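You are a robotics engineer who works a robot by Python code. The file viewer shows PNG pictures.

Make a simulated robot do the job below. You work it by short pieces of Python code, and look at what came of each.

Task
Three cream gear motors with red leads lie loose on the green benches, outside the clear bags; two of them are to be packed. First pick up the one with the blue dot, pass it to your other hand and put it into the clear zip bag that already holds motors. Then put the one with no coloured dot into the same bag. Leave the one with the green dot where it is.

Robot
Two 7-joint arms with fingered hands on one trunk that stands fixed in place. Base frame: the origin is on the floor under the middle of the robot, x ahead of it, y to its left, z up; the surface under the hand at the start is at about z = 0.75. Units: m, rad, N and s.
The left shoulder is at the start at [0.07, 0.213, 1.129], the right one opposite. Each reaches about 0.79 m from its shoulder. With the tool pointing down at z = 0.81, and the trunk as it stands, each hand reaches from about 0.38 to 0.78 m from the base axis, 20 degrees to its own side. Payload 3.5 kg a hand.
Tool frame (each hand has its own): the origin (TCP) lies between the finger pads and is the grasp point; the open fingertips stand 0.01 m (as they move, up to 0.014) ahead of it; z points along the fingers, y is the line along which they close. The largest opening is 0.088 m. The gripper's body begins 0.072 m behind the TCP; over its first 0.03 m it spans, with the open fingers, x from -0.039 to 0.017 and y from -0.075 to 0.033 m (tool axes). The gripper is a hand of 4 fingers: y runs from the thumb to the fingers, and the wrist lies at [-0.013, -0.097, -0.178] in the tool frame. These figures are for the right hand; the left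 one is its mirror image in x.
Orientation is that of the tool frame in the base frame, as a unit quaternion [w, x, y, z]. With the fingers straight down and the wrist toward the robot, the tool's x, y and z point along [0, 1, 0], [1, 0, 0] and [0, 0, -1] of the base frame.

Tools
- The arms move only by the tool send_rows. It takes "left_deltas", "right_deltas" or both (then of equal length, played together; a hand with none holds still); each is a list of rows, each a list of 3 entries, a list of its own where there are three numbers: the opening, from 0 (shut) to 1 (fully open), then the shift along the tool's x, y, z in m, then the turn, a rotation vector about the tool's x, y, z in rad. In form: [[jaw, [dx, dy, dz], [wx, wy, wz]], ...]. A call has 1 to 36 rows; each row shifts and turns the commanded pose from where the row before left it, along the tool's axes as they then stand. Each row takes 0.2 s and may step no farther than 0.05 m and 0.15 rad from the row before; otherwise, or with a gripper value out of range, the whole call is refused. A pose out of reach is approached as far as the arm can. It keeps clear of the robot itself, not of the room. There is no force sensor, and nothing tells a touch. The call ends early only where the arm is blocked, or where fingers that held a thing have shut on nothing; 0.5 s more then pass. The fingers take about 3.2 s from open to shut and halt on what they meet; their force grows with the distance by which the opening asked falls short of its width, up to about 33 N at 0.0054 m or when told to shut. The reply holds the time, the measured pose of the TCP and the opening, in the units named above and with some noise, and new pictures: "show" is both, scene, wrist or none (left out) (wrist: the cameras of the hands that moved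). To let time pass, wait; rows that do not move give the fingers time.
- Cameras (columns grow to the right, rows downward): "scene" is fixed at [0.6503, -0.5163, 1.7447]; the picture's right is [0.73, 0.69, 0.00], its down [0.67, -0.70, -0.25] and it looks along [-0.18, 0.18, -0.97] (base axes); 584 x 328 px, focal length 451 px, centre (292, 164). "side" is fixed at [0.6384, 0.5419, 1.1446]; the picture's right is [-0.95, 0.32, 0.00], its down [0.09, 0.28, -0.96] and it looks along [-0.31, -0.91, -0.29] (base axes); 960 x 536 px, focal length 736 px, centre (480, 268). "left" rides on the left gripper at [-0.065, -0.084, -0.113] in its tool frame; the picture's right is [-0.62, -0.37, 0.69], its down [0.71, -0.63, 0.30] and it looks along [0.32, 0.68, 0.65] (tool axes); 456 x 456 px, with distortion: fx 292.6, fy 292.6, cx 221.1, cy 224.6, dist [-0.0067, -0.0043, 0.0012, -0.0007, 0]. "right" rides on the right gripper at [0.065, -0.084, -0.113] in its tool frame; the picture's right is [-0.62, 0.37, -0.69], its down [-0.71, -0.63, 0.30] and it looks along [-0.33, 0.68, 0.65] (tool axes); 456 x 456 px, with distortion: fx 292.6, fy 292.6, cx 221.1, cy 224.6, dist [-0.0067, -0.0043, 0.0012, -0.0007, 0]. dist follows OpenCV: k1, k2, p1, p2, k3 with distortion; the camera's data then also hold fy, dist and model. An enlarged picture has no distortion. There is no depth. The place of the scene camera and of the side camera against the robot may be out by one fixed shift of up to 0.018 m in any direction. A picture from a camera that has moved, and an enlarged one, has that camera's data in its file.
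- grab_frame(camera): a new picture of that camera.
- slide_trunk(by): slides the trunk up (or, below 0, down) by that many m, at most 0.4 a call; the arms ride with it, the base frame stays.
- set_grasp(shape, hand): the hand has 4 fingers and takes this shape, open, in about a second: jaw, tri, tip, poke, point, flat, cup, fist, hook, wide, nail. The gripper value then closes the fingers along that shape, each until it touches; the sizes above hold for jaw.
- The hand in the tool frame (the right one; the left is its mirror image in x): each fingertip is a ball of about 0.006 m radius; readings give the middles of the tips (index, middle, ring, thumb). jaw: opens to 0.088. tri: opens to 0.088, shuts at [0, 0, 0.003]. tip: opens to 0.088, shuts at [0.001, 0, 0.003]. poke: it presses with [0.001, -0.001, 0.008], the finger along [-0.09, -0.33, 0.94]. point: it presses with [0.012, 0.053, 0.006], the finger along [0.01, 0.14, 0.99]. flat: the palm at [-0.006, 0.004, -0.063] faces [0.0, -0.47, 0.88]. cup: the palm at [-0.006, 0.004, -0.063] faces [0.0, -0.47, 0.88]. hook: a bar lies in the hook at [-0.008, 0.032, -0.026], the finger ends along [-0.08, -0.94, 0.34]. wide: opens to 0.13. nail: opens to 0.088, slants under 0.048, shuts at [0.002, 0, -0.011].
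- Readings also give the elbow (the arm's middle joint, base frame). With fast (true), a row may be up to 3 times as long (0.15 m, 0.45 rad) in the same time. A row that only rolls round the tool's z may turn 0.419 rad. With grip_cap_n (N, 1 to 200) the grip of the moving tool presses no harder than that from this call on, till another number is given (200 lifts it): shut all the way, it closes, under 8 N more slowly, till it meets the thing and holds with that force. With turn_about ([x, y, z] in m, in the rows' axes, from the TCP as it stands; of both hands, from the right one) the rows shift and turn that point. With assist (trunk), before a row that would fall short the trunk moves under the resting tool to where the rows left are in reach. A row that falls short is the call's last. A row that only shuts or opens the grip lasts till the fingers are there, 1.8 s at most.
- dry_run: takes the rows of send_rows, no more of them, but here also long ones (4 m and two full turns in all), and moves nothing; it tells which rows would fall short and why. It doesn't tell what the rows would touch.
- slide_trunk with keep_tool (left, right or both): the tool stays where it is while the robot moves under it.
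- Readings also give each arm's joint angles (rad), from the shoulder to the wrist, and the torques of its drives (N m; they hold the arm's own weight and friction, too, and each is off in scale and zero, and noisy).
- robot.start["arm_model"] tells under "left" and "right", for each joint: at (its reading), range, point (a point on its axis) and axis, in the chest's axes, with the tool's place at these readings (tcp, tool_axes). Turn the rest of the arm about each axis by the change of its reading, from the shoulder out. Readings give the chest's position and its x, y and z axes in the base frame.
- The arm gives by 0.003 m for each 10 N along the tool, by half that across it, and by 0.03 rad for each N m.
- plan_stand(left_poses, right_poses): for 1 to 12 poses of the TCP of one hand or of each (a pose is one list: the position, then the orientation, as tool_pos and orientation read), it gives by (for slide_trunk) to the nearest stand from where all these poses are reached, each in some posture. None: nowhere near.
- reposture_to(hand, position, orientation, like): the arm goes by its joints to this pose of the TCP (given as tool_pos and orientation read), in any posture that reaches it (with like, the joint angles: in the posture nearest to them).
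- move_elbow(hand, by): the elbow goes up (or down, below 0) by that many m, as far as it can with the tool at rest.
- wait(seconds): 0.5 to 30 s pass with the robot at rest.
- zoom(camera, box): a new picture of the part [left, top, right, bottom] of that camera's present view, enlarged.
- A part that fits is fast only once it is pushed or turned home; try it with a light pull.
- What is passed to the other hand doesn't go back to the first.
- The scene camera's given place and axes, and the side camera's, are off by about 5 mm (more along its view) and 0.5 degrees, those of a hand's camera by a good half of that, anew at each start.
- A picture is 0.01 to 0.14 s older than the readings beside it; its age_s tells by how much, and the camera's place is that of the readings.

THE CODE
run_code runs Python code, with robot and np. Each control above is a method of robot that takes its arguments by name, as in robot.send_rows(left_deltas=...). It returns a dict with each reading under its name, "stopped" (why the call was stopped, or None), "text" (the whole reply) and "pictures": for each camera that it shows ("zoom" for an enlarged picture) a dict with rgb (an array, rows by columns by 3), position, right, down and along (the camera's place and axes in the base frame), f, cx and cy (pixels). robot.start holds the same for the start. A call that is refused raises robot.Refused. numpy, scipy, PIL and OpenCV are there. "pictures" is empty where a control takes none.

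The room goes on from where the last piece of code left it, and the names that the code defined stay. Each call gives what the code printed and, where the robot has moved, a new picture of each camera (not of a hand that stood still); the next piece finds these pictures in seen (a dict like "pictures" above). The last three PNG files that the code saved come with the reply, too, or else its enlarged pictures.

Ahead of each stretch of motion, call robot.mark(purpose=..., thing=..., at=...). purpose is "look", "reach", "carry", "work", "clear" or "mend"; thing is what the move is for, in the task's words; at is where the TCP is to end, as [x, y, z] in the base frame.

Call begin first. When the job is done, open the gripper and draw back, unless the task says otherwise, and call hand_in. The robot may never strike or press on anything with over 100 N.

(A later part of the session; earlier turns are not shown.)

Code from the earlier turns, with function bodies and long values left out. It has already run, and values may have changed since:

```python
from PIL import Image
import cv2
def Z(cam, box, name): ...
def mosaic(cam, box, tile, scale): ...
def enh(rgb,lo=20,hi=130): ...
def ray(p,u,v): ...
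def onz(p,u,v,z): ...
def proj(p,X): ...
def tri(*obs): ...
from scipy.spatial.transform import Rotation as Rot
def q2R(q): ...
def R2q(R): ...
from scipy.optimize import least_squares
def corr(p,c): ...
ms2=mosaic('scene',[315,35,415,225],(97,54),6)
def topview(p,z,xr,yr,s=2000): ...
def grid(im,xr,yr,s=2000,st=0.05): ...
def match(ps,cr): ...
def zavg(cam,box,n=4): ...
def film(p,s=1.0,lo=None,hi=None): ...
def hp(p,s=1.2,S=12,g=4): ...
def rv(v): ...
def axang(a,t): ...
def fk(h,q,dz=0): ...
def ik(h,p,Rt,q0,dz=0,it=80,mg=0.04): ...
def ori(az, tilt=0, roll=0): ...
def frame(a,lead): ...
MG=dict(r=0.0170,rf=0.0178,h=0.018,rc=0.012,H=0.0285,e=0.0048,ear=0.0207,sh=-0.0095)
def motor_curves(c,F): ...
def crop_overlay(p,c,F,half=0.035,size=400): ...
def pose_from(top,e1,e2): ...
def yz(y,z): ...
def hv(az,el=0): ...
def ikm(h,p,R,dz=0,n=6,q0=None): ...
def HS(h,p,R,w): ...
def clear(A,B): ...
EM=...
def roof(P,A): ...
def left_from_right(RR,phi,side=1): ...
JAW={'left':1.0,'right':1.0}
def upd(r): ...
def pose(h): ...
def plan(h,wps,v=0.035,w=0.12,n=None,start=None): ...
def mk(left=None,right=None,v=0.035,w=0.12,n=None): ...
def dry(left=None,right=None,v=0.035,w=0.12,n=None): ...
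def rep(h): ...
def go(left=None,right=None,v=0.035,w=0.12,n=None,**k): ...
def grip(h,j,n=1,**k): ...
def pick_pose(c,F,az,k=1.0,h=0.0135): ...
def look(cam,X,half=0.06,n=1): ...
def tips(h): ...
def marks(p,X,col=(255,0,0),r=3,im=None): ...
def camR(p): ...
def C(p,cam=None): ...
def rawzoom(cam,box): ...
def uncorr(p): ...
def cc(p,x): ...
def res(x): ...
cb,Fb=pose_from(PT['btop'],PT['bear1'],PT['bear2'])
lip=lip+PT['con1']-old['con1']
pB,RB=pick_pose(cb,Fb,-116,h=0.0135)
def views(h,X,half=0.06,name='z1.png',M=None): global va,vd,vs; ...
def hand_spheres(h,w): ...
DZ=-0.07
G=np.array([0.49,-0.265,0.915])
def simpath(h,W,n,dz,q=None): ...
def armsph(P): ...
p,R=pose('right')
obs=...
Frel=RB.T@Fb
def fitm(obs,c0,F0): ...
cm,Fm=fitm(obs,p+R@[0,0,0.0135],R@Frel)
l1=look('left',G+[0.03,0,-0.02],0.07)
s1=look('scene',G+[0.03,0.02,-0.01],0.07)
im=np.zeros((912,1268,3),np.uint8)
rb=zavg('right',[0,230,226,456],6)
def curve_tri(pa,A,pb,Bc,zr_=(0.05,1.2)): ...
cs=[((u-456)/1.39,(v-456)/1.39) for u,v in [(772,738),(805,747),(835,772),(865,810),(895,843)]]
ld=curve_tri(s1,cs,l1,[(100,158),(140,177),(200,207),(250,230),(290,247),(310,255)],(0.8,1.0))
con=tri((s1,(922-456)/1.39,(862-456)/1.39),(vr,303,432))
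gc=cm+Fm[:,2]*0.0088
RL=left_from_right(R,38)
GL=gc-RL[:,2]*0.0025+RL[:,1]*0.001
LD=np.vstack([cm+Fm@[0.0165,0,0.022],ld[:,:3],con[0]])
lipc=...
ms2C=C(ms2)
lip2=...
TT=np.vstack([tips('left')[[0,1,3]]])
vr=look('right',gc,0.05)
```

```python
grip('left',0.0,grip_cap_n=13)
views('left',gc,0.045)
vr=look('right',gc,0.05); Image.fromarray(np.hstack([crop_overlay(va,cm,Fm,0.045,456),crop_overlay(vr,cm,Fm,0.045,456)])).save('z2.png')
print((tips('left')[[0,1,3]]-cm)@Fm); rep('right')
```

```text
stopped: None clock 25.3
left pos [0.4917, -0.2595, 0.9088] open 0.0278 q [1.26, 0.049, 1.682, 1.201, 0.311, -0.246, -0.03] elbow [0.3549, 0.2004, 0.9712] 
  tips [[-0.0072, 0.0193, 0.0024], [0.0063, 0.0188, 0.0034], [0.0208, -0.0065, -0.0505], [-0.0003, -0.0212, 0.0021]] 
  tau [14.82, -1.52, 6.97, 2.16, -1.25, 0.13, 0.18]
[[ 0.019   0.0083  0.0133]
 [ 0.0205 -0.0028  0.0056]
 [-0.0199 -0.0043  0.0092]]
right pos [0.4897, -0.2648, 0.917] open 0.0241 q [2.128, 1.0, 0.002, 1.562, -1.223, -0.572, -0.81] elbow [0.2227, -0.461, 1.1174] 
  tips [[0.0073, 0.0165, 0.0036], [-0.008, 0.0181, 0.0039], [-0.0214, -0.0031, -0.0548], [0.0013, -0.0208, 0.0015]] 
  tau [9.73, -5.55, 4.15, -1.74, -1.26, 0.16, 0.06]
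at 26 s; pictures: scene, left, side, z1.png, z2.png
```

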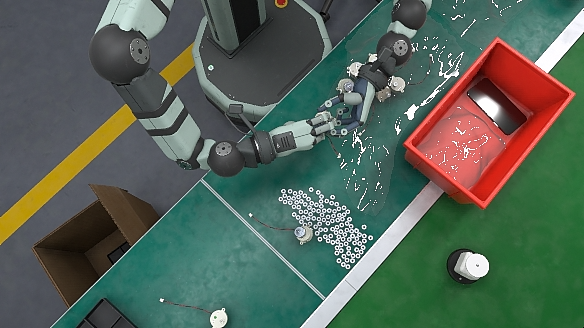

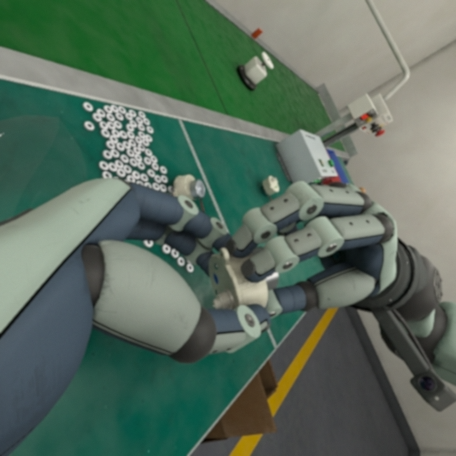

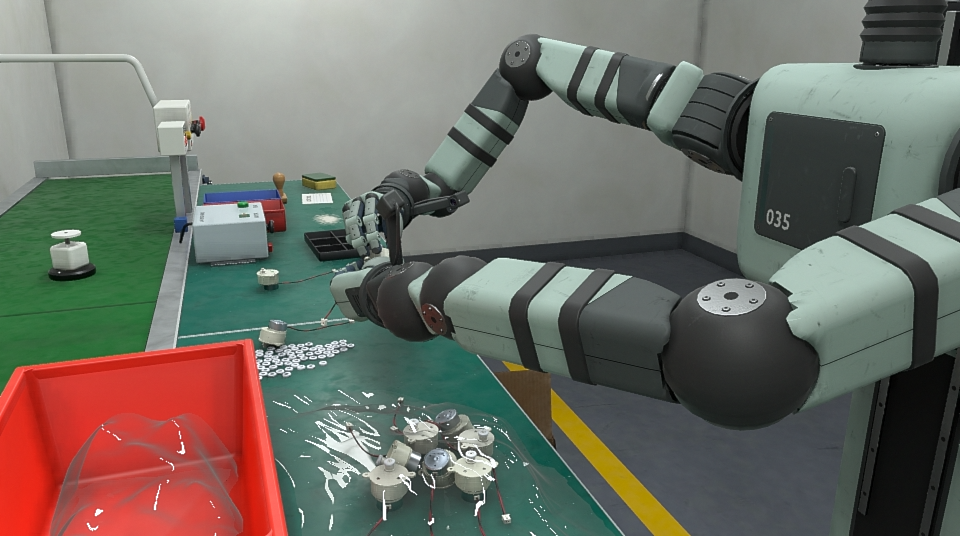

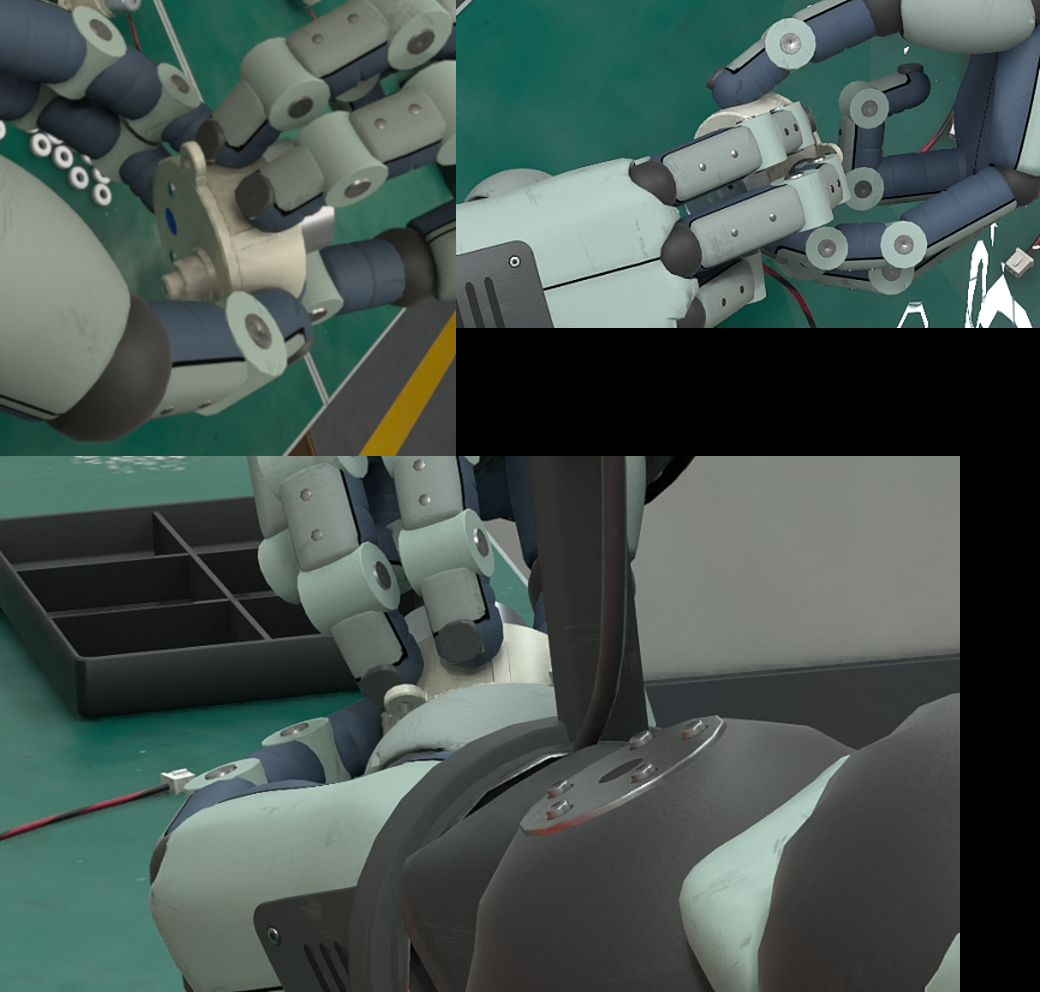

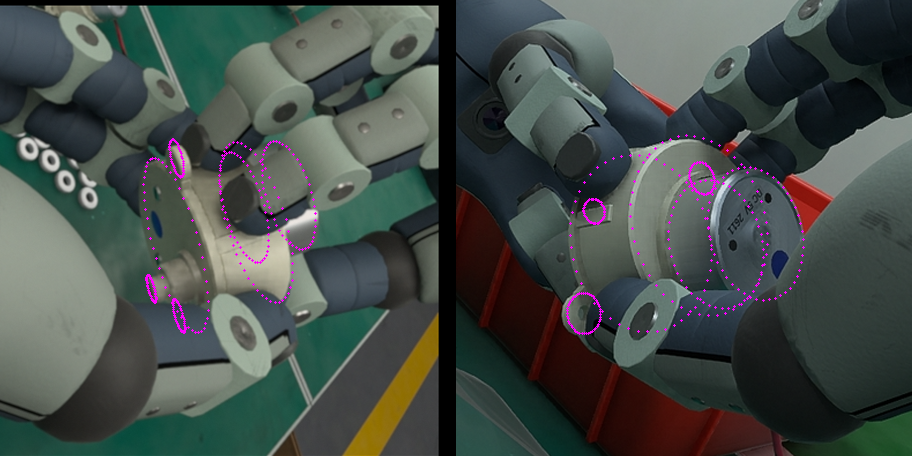

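```python
p,R=pose('right')
robot.mark(purpose='clear',thing='gear motor with the blue dot, now in the left hand',at=[float(x) for x in p-R[:,2]*0.05])
grip('right',0.5)
rep('left')
va=look('left',gc,0.045); vr=look('right',gc,0.05); Image.fromarray(np.hstack([crop_overlay(va,cm,Fm,0.045,456),crop_overlay(vr,cm,Fm,0.045,456)])).save('z2.png')
RP=ori(80,42); PP=np.array([0.559,-0.191,0.779]); preP=PP-hv(80)*0.055+[0,0,0.006]
pl,Rl=pose('left')
Wr=[(p-R[:,2]*0.045,R,0.5),([0.515,-0.315,0.90],ori(70,45,12),0.4),([0.54,-0.29,0.815],RP,0.3),(preP,RP,0.3)]
WAIT=np.array([0.47,-0.17,0.885]); RW=ori(-15,22,78)
Wl=[(pl+[0.008,0.02,0],Rl),([0.505,-0.20,0.91],ori(-60,36,-55)),([0.49,-0.18,0.90],ori(-36,30,10)),(WAIT,RW)]
dry(right=Wr,left=Wl,w=0.13)
def both(Wr,Wl,n=30,st=2):
    A=simpath('right',Wr,n,DZ); B=simpath('left',Wl,n,DZ)
    for a_,b_ in list(zip(A,B))[::st]+[(A[-1],B[-1])]:
        print(a_[0].round(2),b_[0].round(2),'e',round(a_[1],3),round(b_[1],3),'cl',round(clear(np.vstack([a_[2],armsph(a_[3])]),np.vstack([b_[2],armsph(b_[3])])),3),'z',round((a_[2][:,2]-a_[2][:,3]).min(),3),round((b_[2][:,2]-b_[2][:,3]).min(),3),'EM',round(clear(a_[2],EM),3),round(clear(b_[2],EM),3))
both(Wr,Wl)
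```

```text
stopped: None clock 27.6
right pos [0.4897, -0.2648, 0.917] open 0.0445 q [2.128, 1.0, 0.002, 1.562, -1.223, -0.572, -0.81] elbow [0.2227, -0.461, 1.1174] 
  tips [[0.0075, 0.0285, 0.0036], [-0.0071, 0.0281, 0.0034], [-0.0208, -0.0056, -0.0467], [0.0013, -0.0292, 0.0032]] 
  tau [10.15, -5.86, 4.07, -1.68, -1.27, 0.18, 0.04]
left pos [0.4919, -0.2594, 0.9088] open 0.028 q [1.262, 0.049, 1.682, 1.201, 0.311, -0.246, -0.03] elbow [0.3537, 0.1981, 0.9748] 
  tips [[-0.0072, 0.0193, 0.0024], [0.0084, 0.0175, 0.0025], [0.0214, -0.0025, -0.0546], [-0.0003, -0.0212, 0.0021]] 
  tau [14.99, -1.45, 7.32, 2.39, -1.32, 0.06, 0.21]
27 rows: every row is in reach
left fingertips at the last pose, as now bent (base frame): [[0.476, -0.186, 0.874], [0.483, -0.183, 0.887], [0.439, -0.188, 0.931], [0.463, -0.149, 0.887]]
right fingertips at the last pose, as now bent (base frame): [[0.545, -0.222, 0.799], [0.561, -0.225, 0.799], [0.563, -0.285, 0.814], [0.545, -0.265, 0.761]]
[ 2.11  1.01  0.02  1.53 -1.23 -0.59 -0.78] [ 1.27  0.06  1.68  1.18  0.32 -0.28 -0.03] e 0.0 0.0 cl 0.011 z 0.893 0.858 EM 0.18 0.089
[ 2.17  1.04 -0.    1.5  -1.24 -0.64 -0.73] [ 1.31  0.14  1.65  1.29  0.3  -0.19 -0.12] e 0.0 0.0 cl 0.042 z 0.907 0.869 EM 0.201 0.095
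[ 2.2   1.07 -0.    1.47 -1.24 -0.68 -0.69] [ 1.36  0.2   1.6   1.4   0.27 -0.05 -0.24] e 0.0 0.0 cl 0.066 z 0.915 0.879 EM 0.217 0.104
[ 2.15  1.07  0.05  1.4  -1.27 -0.73 -0.68] [ 1.41  0.23  1.54  1.5   0.23  0.1  -0.38] e 0.0 0.0 cl 0.074 z 0.914 0.89 EM 0.222 0.112
[ 2.04  1.06  0.16  1.3  -1.3  -0.78 -0.67] [ 1.45  0.25  1.49  1.59  0.18  0.26 -0.53] e 0.0 0.0 cl 0.077 z 0.907 0.897 EM 0.223 0.119
[ 1.89  1.04  0.3   1.17 -1.34 -0.84 -0.65] [ 1.51  0.25  1.44  1.66  0.18  0.39 -0.65] e 0.0 0.0 cl 0.079 z 0.895 0.898 EM 0.222 0.127
[ 1.72  1.02  0.47  1.02 -1.38 -0.91 -0.62] [ 1.6   0.22  1.4   1.7   0.27  0.49 -0.72] e 0.0 0.0 cl 0.083 z 0.883 0.898 EM 0.218 0.128
[ 1.55  0.99  0.68  0.89 -1.4  -1.01 -0.61] [ 1.68  0.18  1.37  1.74  0.37  0.6  -0.77] e 0.0 0.0 cl 0.088 z 0.87 0.895 EM 0.211 0.123
[ 1.37  0.96  0.99  0.79 -1.34 -1.19 -0.66] [ 1.75  0.11  1.34  1.77  0.48  0.72 -0.81] e 0.0 0.0 cl 0.092 z 0.853 0.892 EM 0.201 0.119
[ 1.24  0.92  1.2   0.72 -1.22 -1.33 -0.79] [ 1.81  0.02  1.32  1.78  0.62  0.82 -0.82] e 0.0 0.0 cl 0.096 z 0.834 0.889 EM 0.188 0.114
[ 1.17  0.86  1.33  0.66 -1.12 -1.43 -0.93] [ 1.86 -0.07  1.32  1.75  0.8   0.81 -0.83] e 0.0 0.0 cl 0.1 z 0.814 0.887 EM 0.175 0.111
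[ 1.12  0.8   1.4   0.59 -1.03 -1.51 -1.06] [ 1.91 -0.16  1.32  1.7   0.96  0.75 -0.87] e 0.0 0.0 cl 0.1 z 0.797 0.885 EM 0.165 0.107
[ 1.1   0.76  1.41  0.55 -1.   -1.51 -1.11] [ 1.96 -0.27  1.3   1.64  1.08  0.69 -0.93] e 0.0 0.0 cl 0.099 z 0.784 0.88 EM 0.153 0.103
[ 1.09  0.72  1.37  0.53 -1.02 -1.47 -1.11] [ 1.95 -0.36  1.32  1.57  1.21  0.68 -1.06] e 0.0 0.0 cl 0.09 z 0.773 0.875 EM 0.137 0.099
[ 1.09  0.69  1.32  0.52 -1.06 -1.42 -1.09] [ 1.73 -0.36  1.5   1.49  1.43  0.87 -1.33] e 0.0 0.008 cl 0.082 z 0.765 0.871 EM 0.121 0.095
[ 1.09  0.68  1.31  0.52 -1.07 -1.4  -1.09] [ 1.73 -0.36  1.49  1.49  1.43  0.87 -1.36] e 0.0 0.011 cl 0.081 z 0.764 0.87 EM 0.118 0.094
at 28 s; pictures: scene, right, side, z2.png
```

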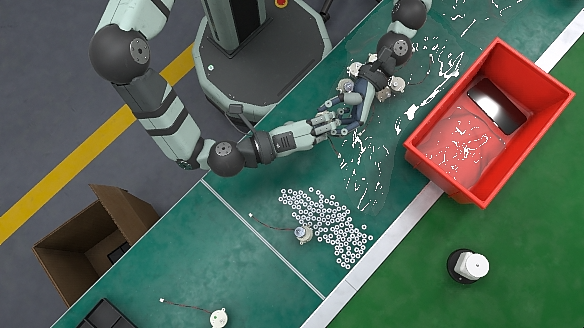

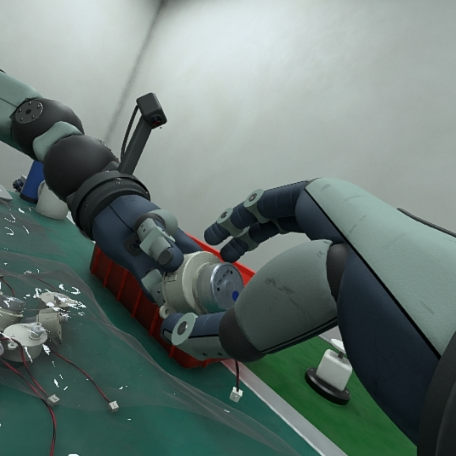

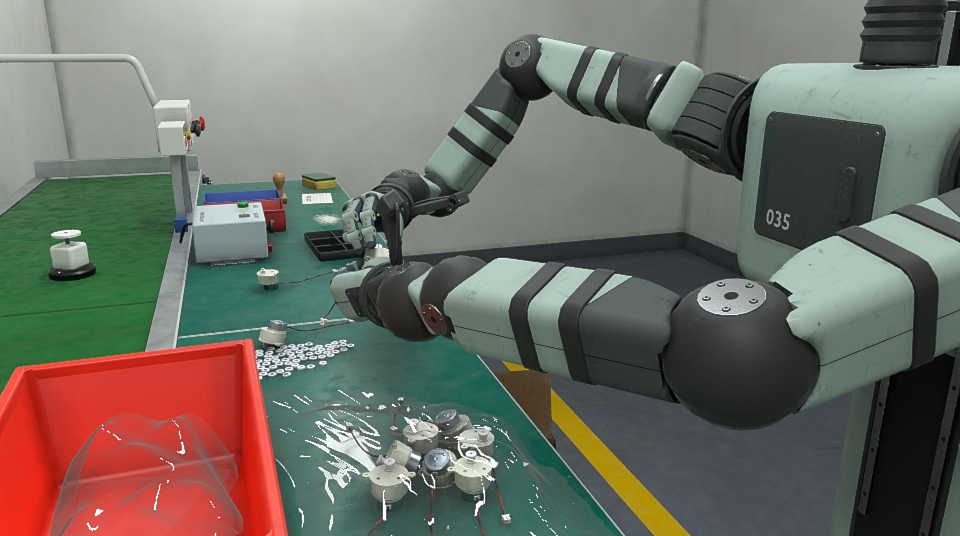

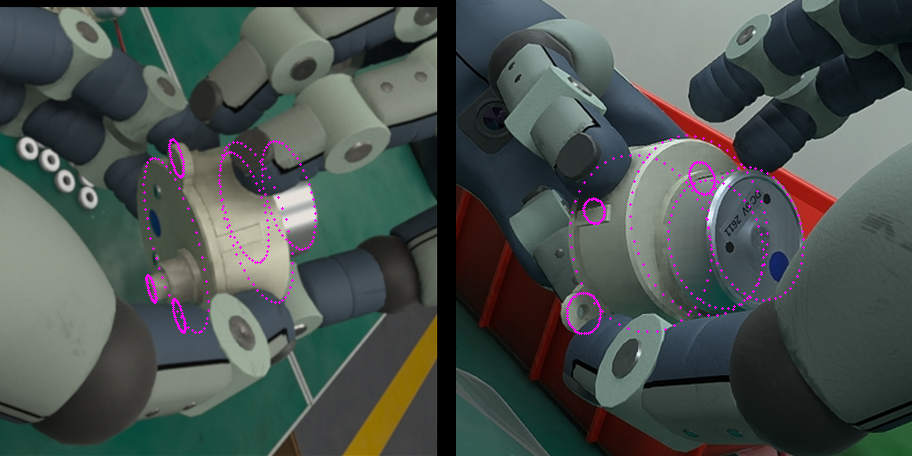

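```python
def rows_from(h,W):
    p,R=pose(h); o=[]
    for a in W:
        o.append([JAW[h],[float(x) for x in R.T@(np.array(a[0])-p)],[float(x) for x in Rot.from_matrix(R.T@a[1]).as_rotvec()]]); p,R=np.array(a[0]),a[1]
    return o
PU=np.array([0.547,-0.18,0.862]); RU=ori(85,22)
for WAIT,RW in ((np.array([0.47,-0.17,0.885]),ori(-15,22,78)),(np.array([0.48,-0.175,0.865]),ori(-15,25,78))):
    Wl=[(pl+[0.008,0.02,0],Rl),([0.505,-0.20,0.905],ori(-60,36,-55)),([0.495,-0.185,0.89],ori(-36,30,10)),(WAIT,RW)]
    WL=Wl+[(WAIT,RW),(WAIT,RW),([0.51,-0.185,0.795],ori(-8,22,78)),([0.565,-0.145,0.778],ori(0,22,78)),([0.57,-0.125,0.778],ori(4,22,78))]
    WR=Wr+[(PP,RP)]+[(PU,RU)]*4
    print(robot.dry_run(left_deltas=rows_from('left',WL),right_deltas=rows_from('right',WR))['text'])
```

```text
left hand would fall short: row 7 (row 7: the arm would meet the robot's body; short by 0.019 m and 0.017 rad; another posture of the arm reaches the last pose; with assist the robot looks for a place from which the rows are in reach)
left fingertips at the last pose, as now bent (base frame): [[0.582, -0.138, 0.768], [0.587, -0.133, 0.781], [0.547, -0.152, 0.825], [0.557, -0.107, 0.781]]
right fingertips at the last pose, as now bent (base frame): [[0.54, -0.152, 0.867], [0.556, -0.154, 0.867], [0.565, -0.205, 0.901], [0.543, -0.206, 0.846]]
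every row is in reach
left fingertips at the last pose, as now bent (base frame): [[0.582, -0.138, 0.768], [0.587, -0.133, 0.781], [0.547, -0.152, 0.825], [0.557, -0.107, 0.781]]
right fingertips at the last pose, as now bent (base frame): [[0.54, -0.152, 0.867], [0.556, -0.154, 0.867], [0.565, -0.205, 0.901], [0.543, -0.206, 0.846]]
at 28 s; pictures: scene, side
```

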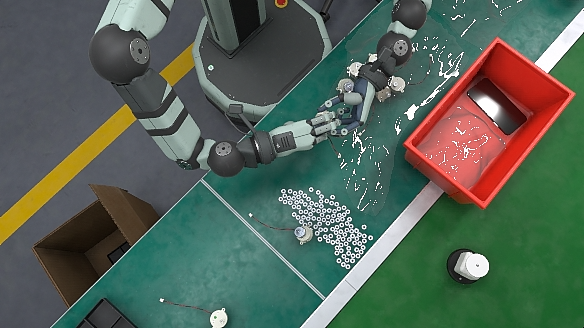

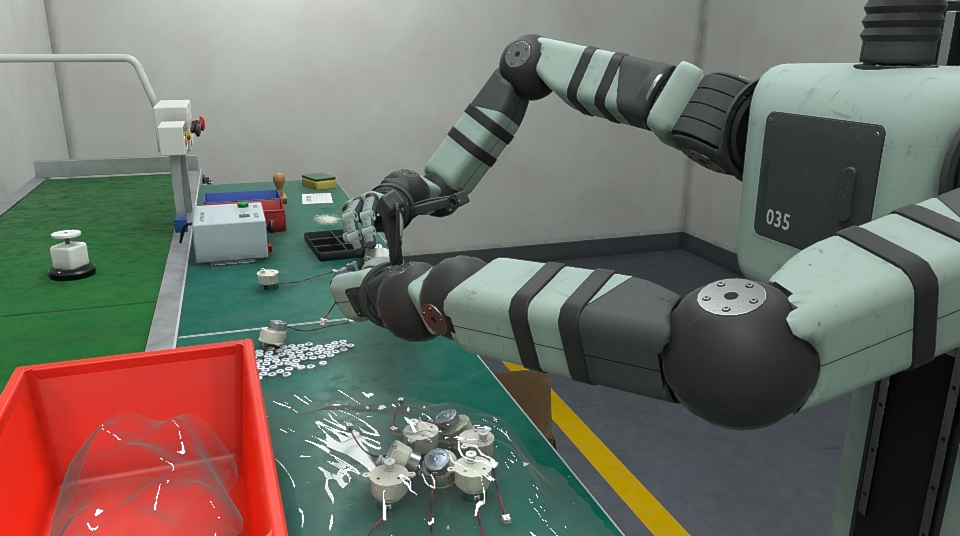

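```python
WAIT,RW=np.array([0.48,-0.175,0.872]),ori(-20,29,72)
Wl=[(pl+[0.008,0.02,0],Rl),([0.505,-0.20,0.905],ori(-60,36,-55)),([0.495,-0.185,0.89],ori(-38,32,10)),(WAIT,RW)]
WL=Wl+[(WAIT,RW),(WAIT,RW),([0.51,-0.185,0.795],ori(-8,22,78)),([0.565,-0.145,0.778],ori(0,22,78)),([0.57,-0.125,0.778],ori(4,22,78))]
t=robot.dry_run(left_deltas=rows_from('left',WL),right_deltas=rows_from('right',WR))['text']; print(t)
if t.startswith('every row'):
    robot.mark(purpose='reach',thing='upper lip of the clear zip bag that holds motors',at=[float(x) for x in PP])
    go(right=Wr,left=Wl,w=0.13)
    views('right',np.array([0.555,-0.21,0.777]),0.07,M=lip2[1:-1,:3])
```

```text
left hand would fall short: row 7 (row 7: the arm would meet the robot's body; short by 0.008 m and 0.017 rad; another posture of the arm reaches the last pose; with assist the robot looks for a place from which the rows are in reach)
left fingertips at the last pose, as now bent (base frame): [[0.582, -0.138, 0.768], [0.587, -0.133, 0.781], [0.547, -0.152, 0.825], [0.557, -0.107, 0.781]]
right fingertips at the last pose, as now bent (base frame): [[0.54, -0.152, 0.867], [0.556, -0.154, 0.867], [0.565, -0.205, 0.901], [0.543, -0.206, 0.846]]
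at 28 s; pictures: scene, side
```

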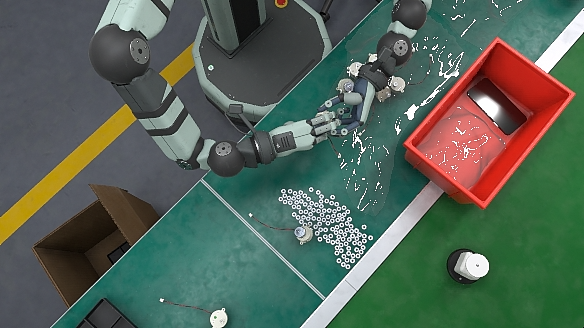

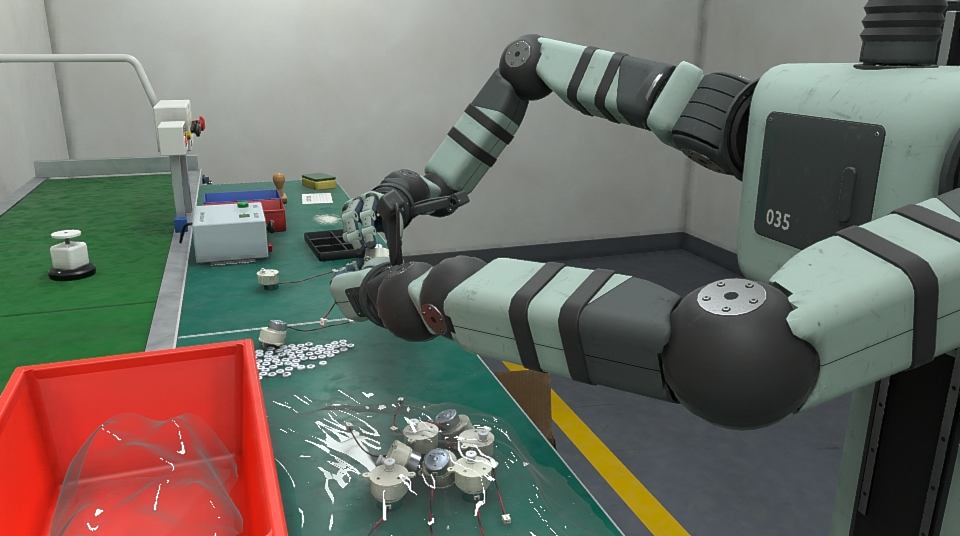

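```python
WAIT,RW=np.array([0.48,-0.175,0.867]),ori(-15,26,78)
Wl=[(pl+[0.008,0.02,0],Rl),([0.505,-0.20,0.905],ori(-60,36,-55)),([0.495,-0.185,0.89],ori(-36,30,10)),(WAIT,RW)]
WL=Wl+[(WAIT,RW),(WAIT,RW),([0.515,-0.18,0.797],ori(-11,24,78)),([0.565,-0.145,0.778],ori(-2,22,78)),([0.57,-0.125,0.778],ori(4,22,78))]
t=robot.dry_run(left_deltas=rows_from('left',WL),right_deltas=rows_from('right',WR))['text']; print(t)
t2=dry(right=Wr,left=Wl,w=0.13)['text']
if t.startswith('every row') and t2.startswith('every row'):
    robot.mark(purpose='reach',thing='upper lip of the clear zip bag that holds motors',at=[float(x) for x in PP])
    go(right=Wr,left=Wl,w=0.13)
    views('right',np.array([0.555,-0.21,0.777]),0.07,M=lip2[1:-1,:3])
```

```text
every row is in reach
left fingertips at the last pose, as now bent (base frame): [[0.582, -0.138, 0.768], [0.587, -0.133, 0.781], [0.547, -0.152, 0.824], [0.557, -0.107, 0.781]]
right fingertips at the last pose, as now bent (base frame): [[0.54, -0.152, 0.867], [0.556, -0.154, 0.867], [0.565, -0.205, 0.901], [0.543, -0.206, 0.846]]
27 rows: every row is in reach
left fingertips at the last pose, as now bent (base frame): [[0.487, -0.191, 0.857], [0.493, -0.188, 0.87], [0.446, -0.192, 0.911], [0.473, -0.154, 0.868]]
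right fingertips at the last pose, as now bent (base frame): [[0.545, -0.222, 0.799], [0.561, -0.225, 0.799], [0.563, -0.285, 0.814], [0.545, -0.265, 0.761]]
stopped: None clock 35.4 chest [0.0042, -0.002, 1.0583]
left err [-0.0015  0.002  -0.0004] 0.01
left pos [0.4785, -0.173, 0.8666] open 0.0275 q [1.11, -0.244, 1.859, 1.548, 0.932, 1.567, -2.398] elbow [0.3241, 0.1158, 0.9407] 
  tips [[-0.0072, 0.0193, 0.0024], [0.0068, 0.0173, 0.0033], [0.0214, -0.0025, -0.0546], [-0.0003, -0.0212, 0.0021]] 
  tau [12.03, -4.52, 5.84, 2.98, -0.57, 0.58, 0.23]
right err [ 0.0007 -0.0008 -0.0013] 0.002
right pos [0.5501, -0.246, 0.7837] open 0.0263 q [1.185, 0.777, 1.168, 0.731, -0.929, -1.279, -1.26] elbow [0.2791, -0.4019, 0.959] 
  tips [[0.0065, 0.019, 0.0044], [-0.0078, 0.0188, 0.0021], [-0.0208, -0.0056, -0.0467], [0.0005, -0.0198, 0.0025]] 
  tau [13.14, 3.7, 4.2, -1.39, -0.86, 0.14, 0.04]
at 36 s; pictures: scene, right, left, side, z1.png
```

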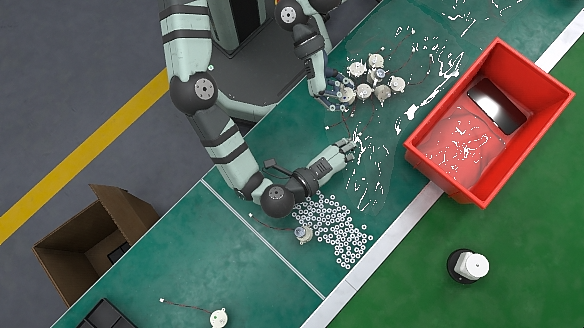

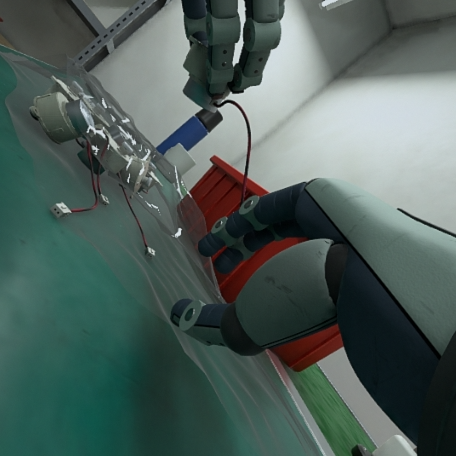

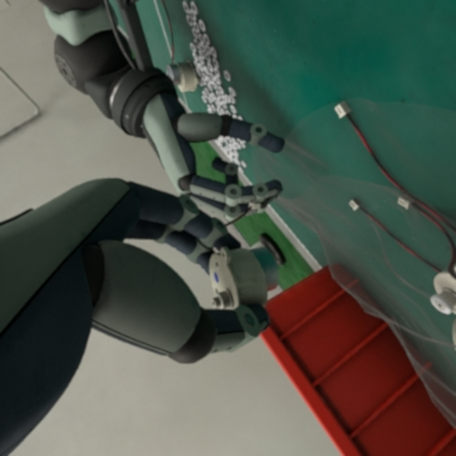

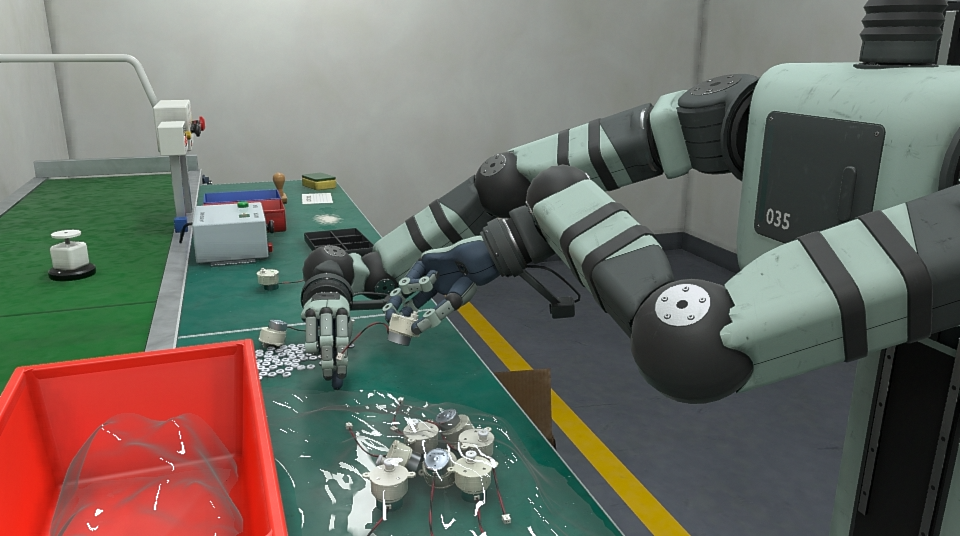

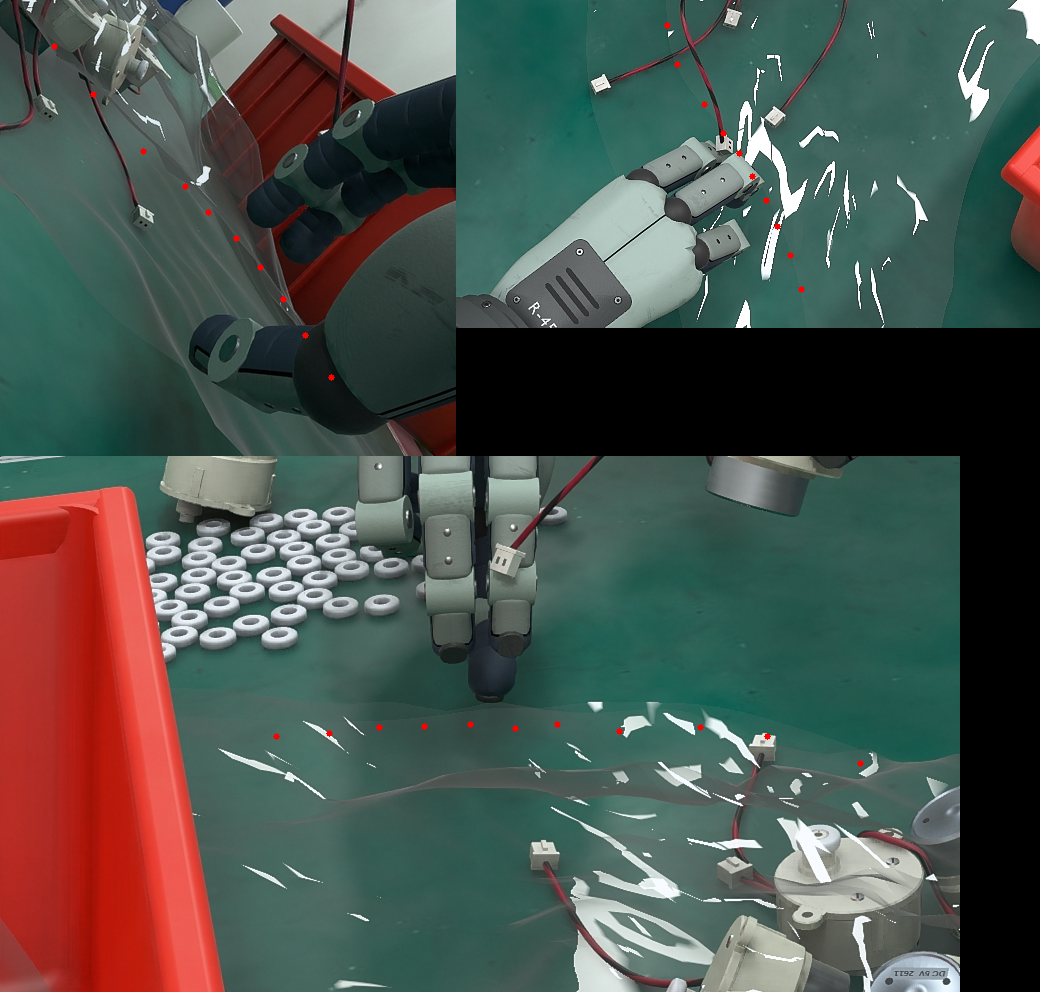

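```python
con=tri((vs,724-456,143),(vd,505,560-456)); print(con, tips('right'))
r1=zavg('right',[110,150,290,380],6); l1=zavg('left',[220,90,420,290],6)
a_=marks(r1,lip2[1:-1,:3],r=1,im=enh(r1['rgbf'],20,140)); b_=marks(l1,lip2[1:-1,:3],r=1,im=enh(l1['rgbf'],20,140))
Image.fromarray(cv2.resize(np.hstack([a_,b_]),None,fx=1.8,fy=1.8)).save('z1.png')
```

```text
(array([ 0.545 , -0.2223,  0.8177]), [0.0006, 0.0006]) [[ 0.5466 -0.2281  0.7931]
 [ 0.5604 -0.2322  0.7947]
 [ 0.5644 -0.2845  0.8147]
 [ 0.5474 -0.2588  0.7686]]
at 36 s; pictures: z1.png
```

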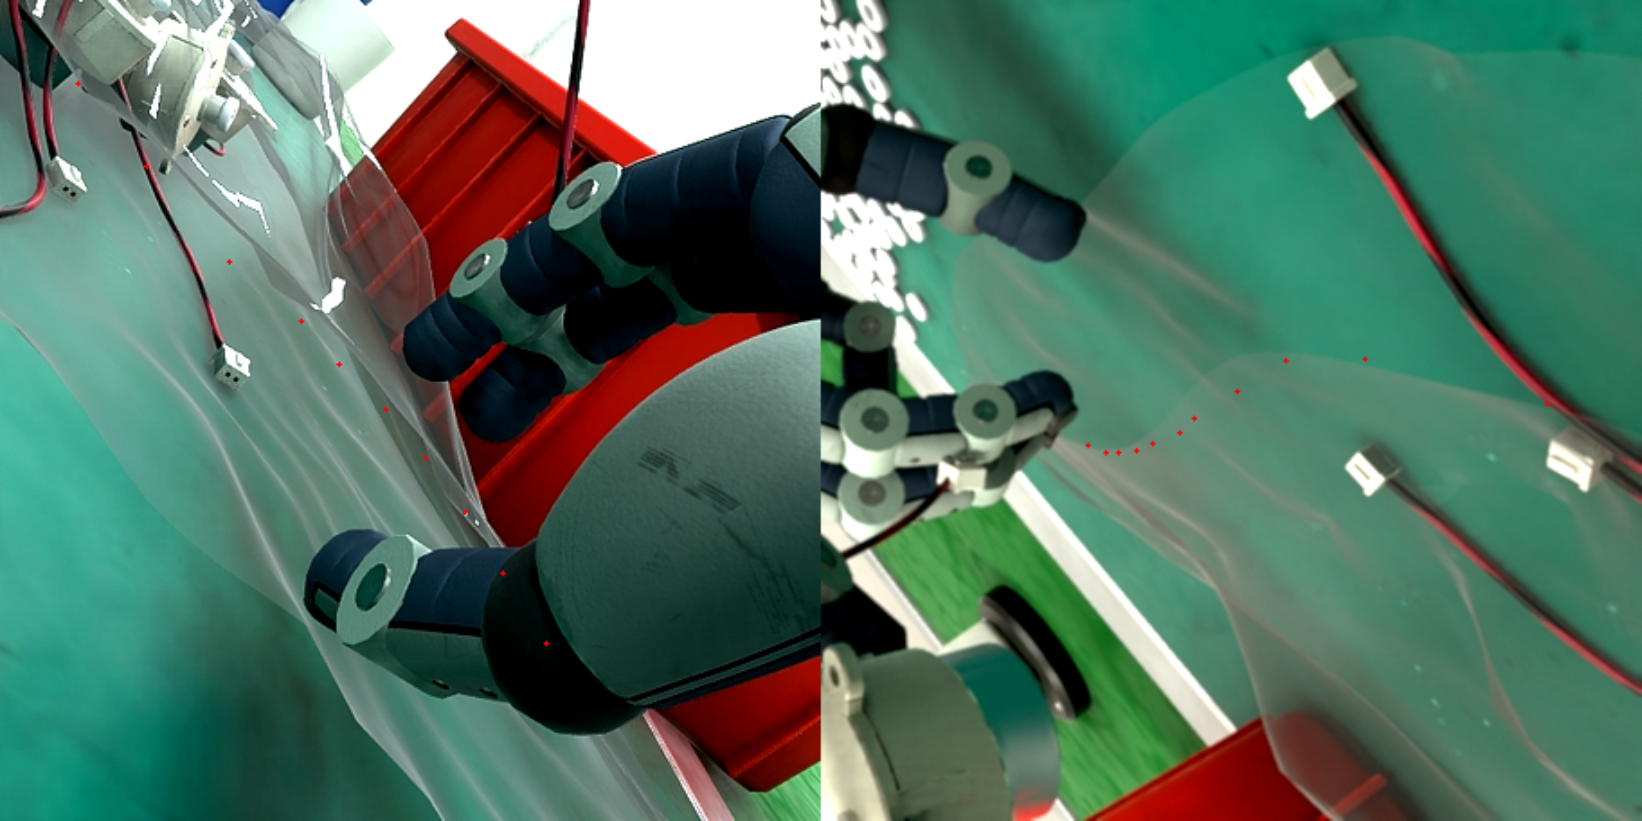

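```python
p,R=pose('right')
PP=np.array([0.572,-0.194,0.780])
robot.mark(purpose='reach',thing='upper lip of the clear zip bag that holds motors',at=[float(x) for x in PP])
W=[([0.567,-0.238,0.783],RP),(PP,RP)]
if dry(right=W,v=0.015)['text'].startswith('every'):
    go(right=W,v=0.015)
def two(X,half=0.06,name='z2.png',lo=20,hi=150,M=None):
    global r1,l1
    r1=look('right',X,half,4); l1=look('left',X,half,4)
    ims=[enh(q['rgbf'],lo,hi) for q in (r1,l1)]
    if M is not None: ims=[marks(q,M,r=2,im=i) for q,i in zip((r1,l1),ims)]
    Image.fromarray(cv2.resize(np.hstack(ims),None,fx=1.6,fy=1.6)).save(name)
views('right',PP,0.06); two(PP); print(tips('right'))
```

```text
7 rows: every row is in reach
right fingertips at the last pose, as now bent (base frame): [[0.566, -0.176, 0.789], [0.581, -0.179, 0.789], [0.585, -0.233, 0.81], [0.568, -0.207, 0.764]]
stopped: None clock 37.6 chest [0.0043, -0.0018, 1.0583]
right err [ 0.0011 -0.0006 -0.0008] 0.004
right pos [0.5731, -0.1946, 0.7792] open 0.0263 q [1.227, 0.667, 1.075, 0.724, -0.913, -1.154, -1.264] elbow [0.298, -0.3785, 0.9622] 
  tips [[0.0065, 0.019, 0.0044], [-0.0078, 0.0188, 0.0021], [-0.0208, -0.0056, -0.0467], [0.0005, -0.0198, 0.0025]] 
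  tau [13.76, 1.78, 3.82, -1.49, -0.99, 0.25, 0.0]
[[ 0.5696 -0.1767  0.7886]
 [ 0.5834 -0.1808  0.7903]
 [ 0.5873 -0.2331  0.8102]
 [ 0.5704 -0.2074  0.7641]]
at 38 s; pictures: scene, right, side, z1.png, z2.png
```

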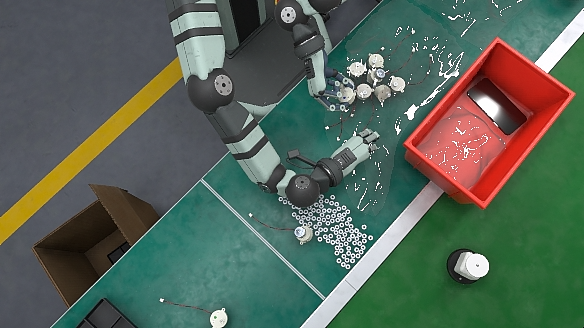

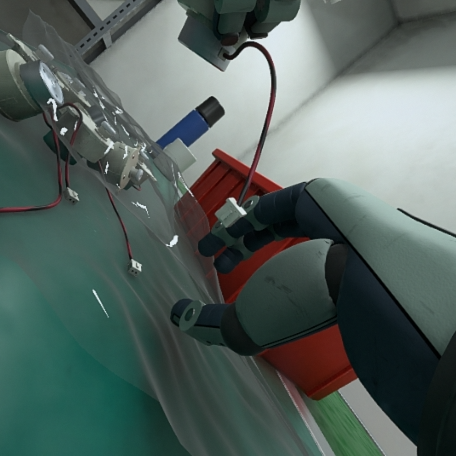

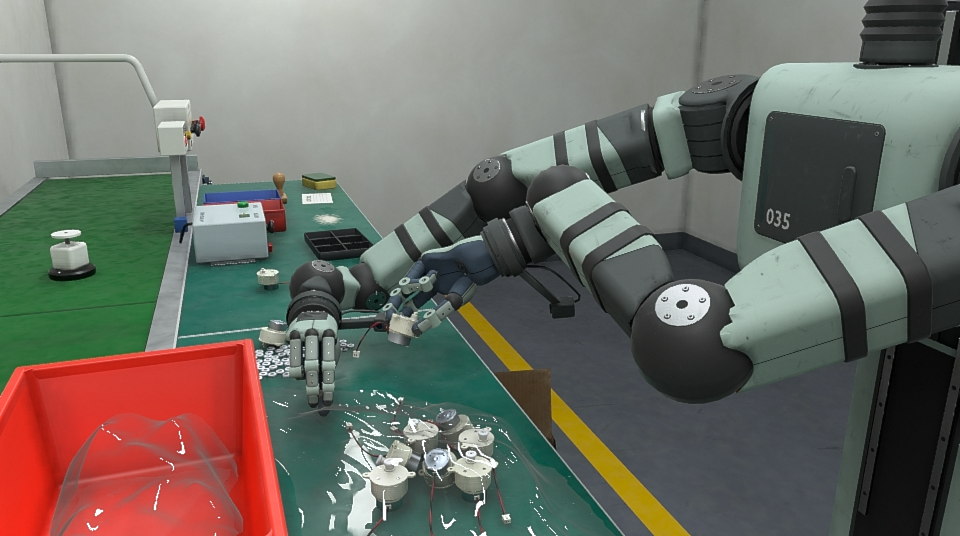

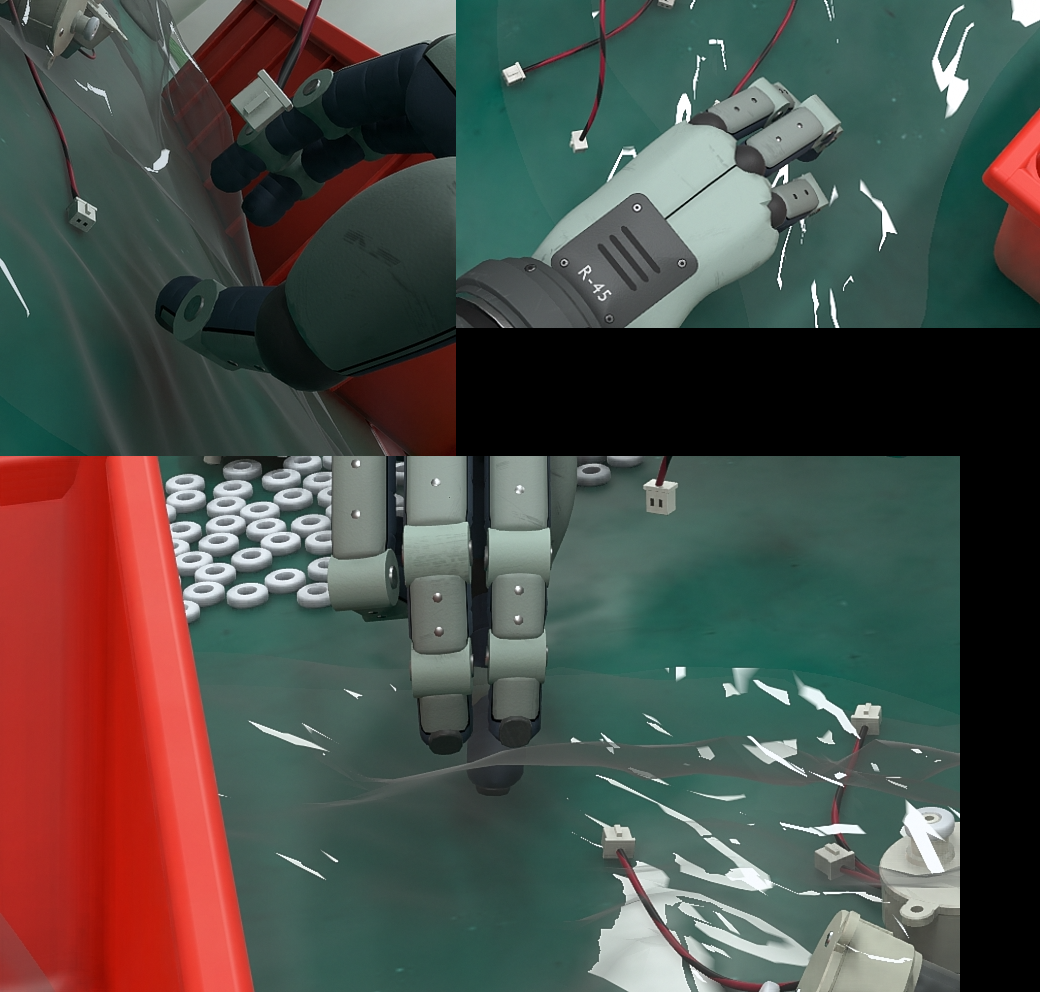

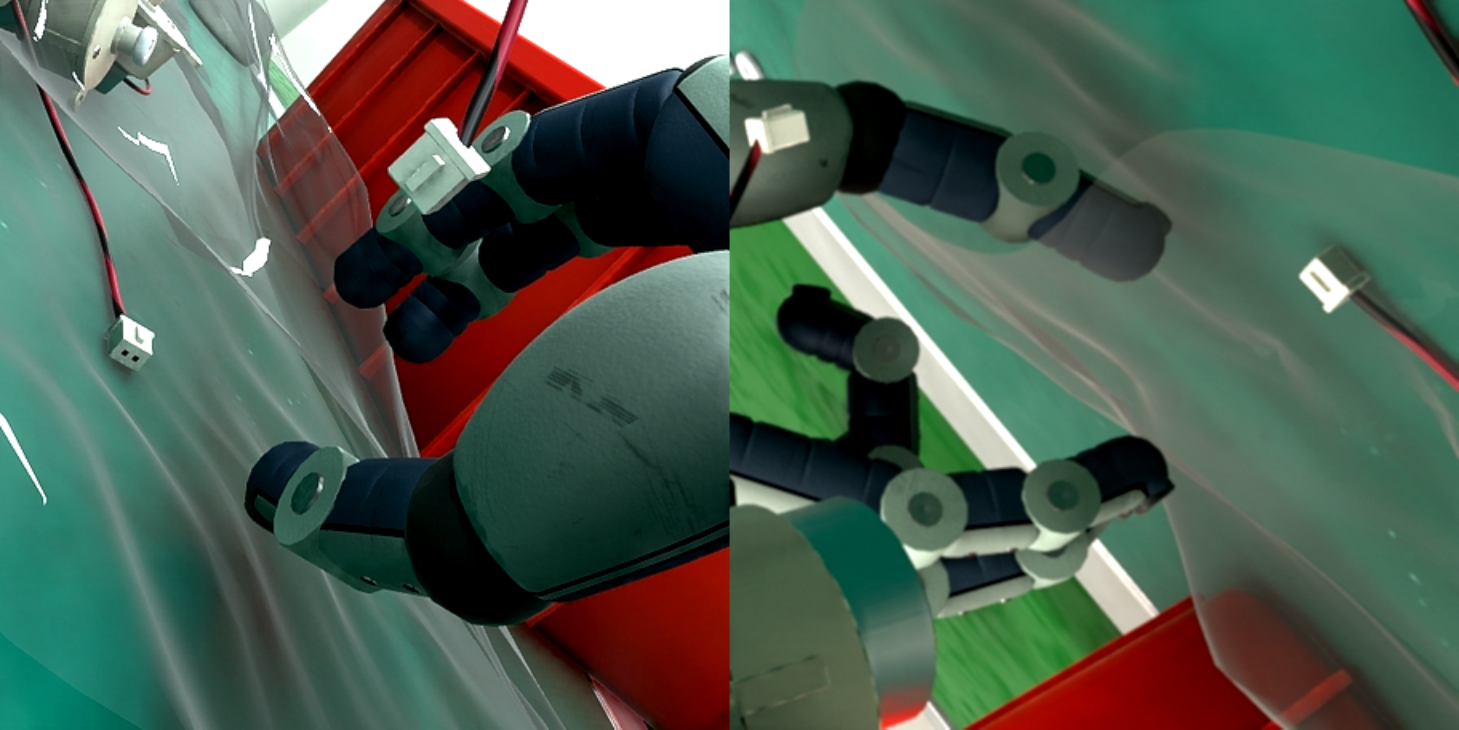

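```python
PU=np.array([0.568,-0.188,0.835]); RU=ori(83,30)
robot.mark(purpose='work',thing='hold the mouth of the clear zip bag open',at=[float(x) for x in PU])
grip('right',0.0,grip_cap_n=13)
two(PP,0.05,'z3.png')
go(right=[(PU,RU)],v=0.011)
views('right',PU-[0.01,0,0.03],0.12); two(PU-[0.01,0,0.03],0.12)
```

```text
stopped: None clock 40.5
right pos [0.5727, -0.1943, 0.7787] open 0.0 q [1.225, 0.667, 1.075, 0.724, -0.913, -1.155, -1.264] elbow [0.2967, -0.3733, 0.9648] 
  tips [[0.0045, 0.0013, 0.0032], [-0.0057, 0.0009, 0.0042], [-0.0213, -0.0062, -0.0502], [-0.0011, -0.0084, 0.0043]] 
  tau [13.91, 2.37, 4.43, -1.87, -0.87, 0.14, 0.01]
stopped: None clock 43.5 chest [0.0044, -0.0017, 1.0583]
right err [-0.0032  0.0022  0.0011] 0.008
right pos [0.5648, -0.1858, 0.8361] open 0.0 q [1.731, 0.66, 0.496, 1.052, -0.902, -0.941, -1.201] elbow [0.3126, -0.3847, 1.0752] 
  tips [[0.0036, 0.002, 0.0038], [-0.0057, 0.0009, 0.0042], [-0.0209, -0.0044, -0.0551], [-0.0011, -0.0084, 0.0043]] 
  tau [14.62, -1.56, 3.88, -2.78, -0.91, 0.22, 0.07]
at 45 s; pictures: scene, right, side, z3.png, z1.png, z2.png
```

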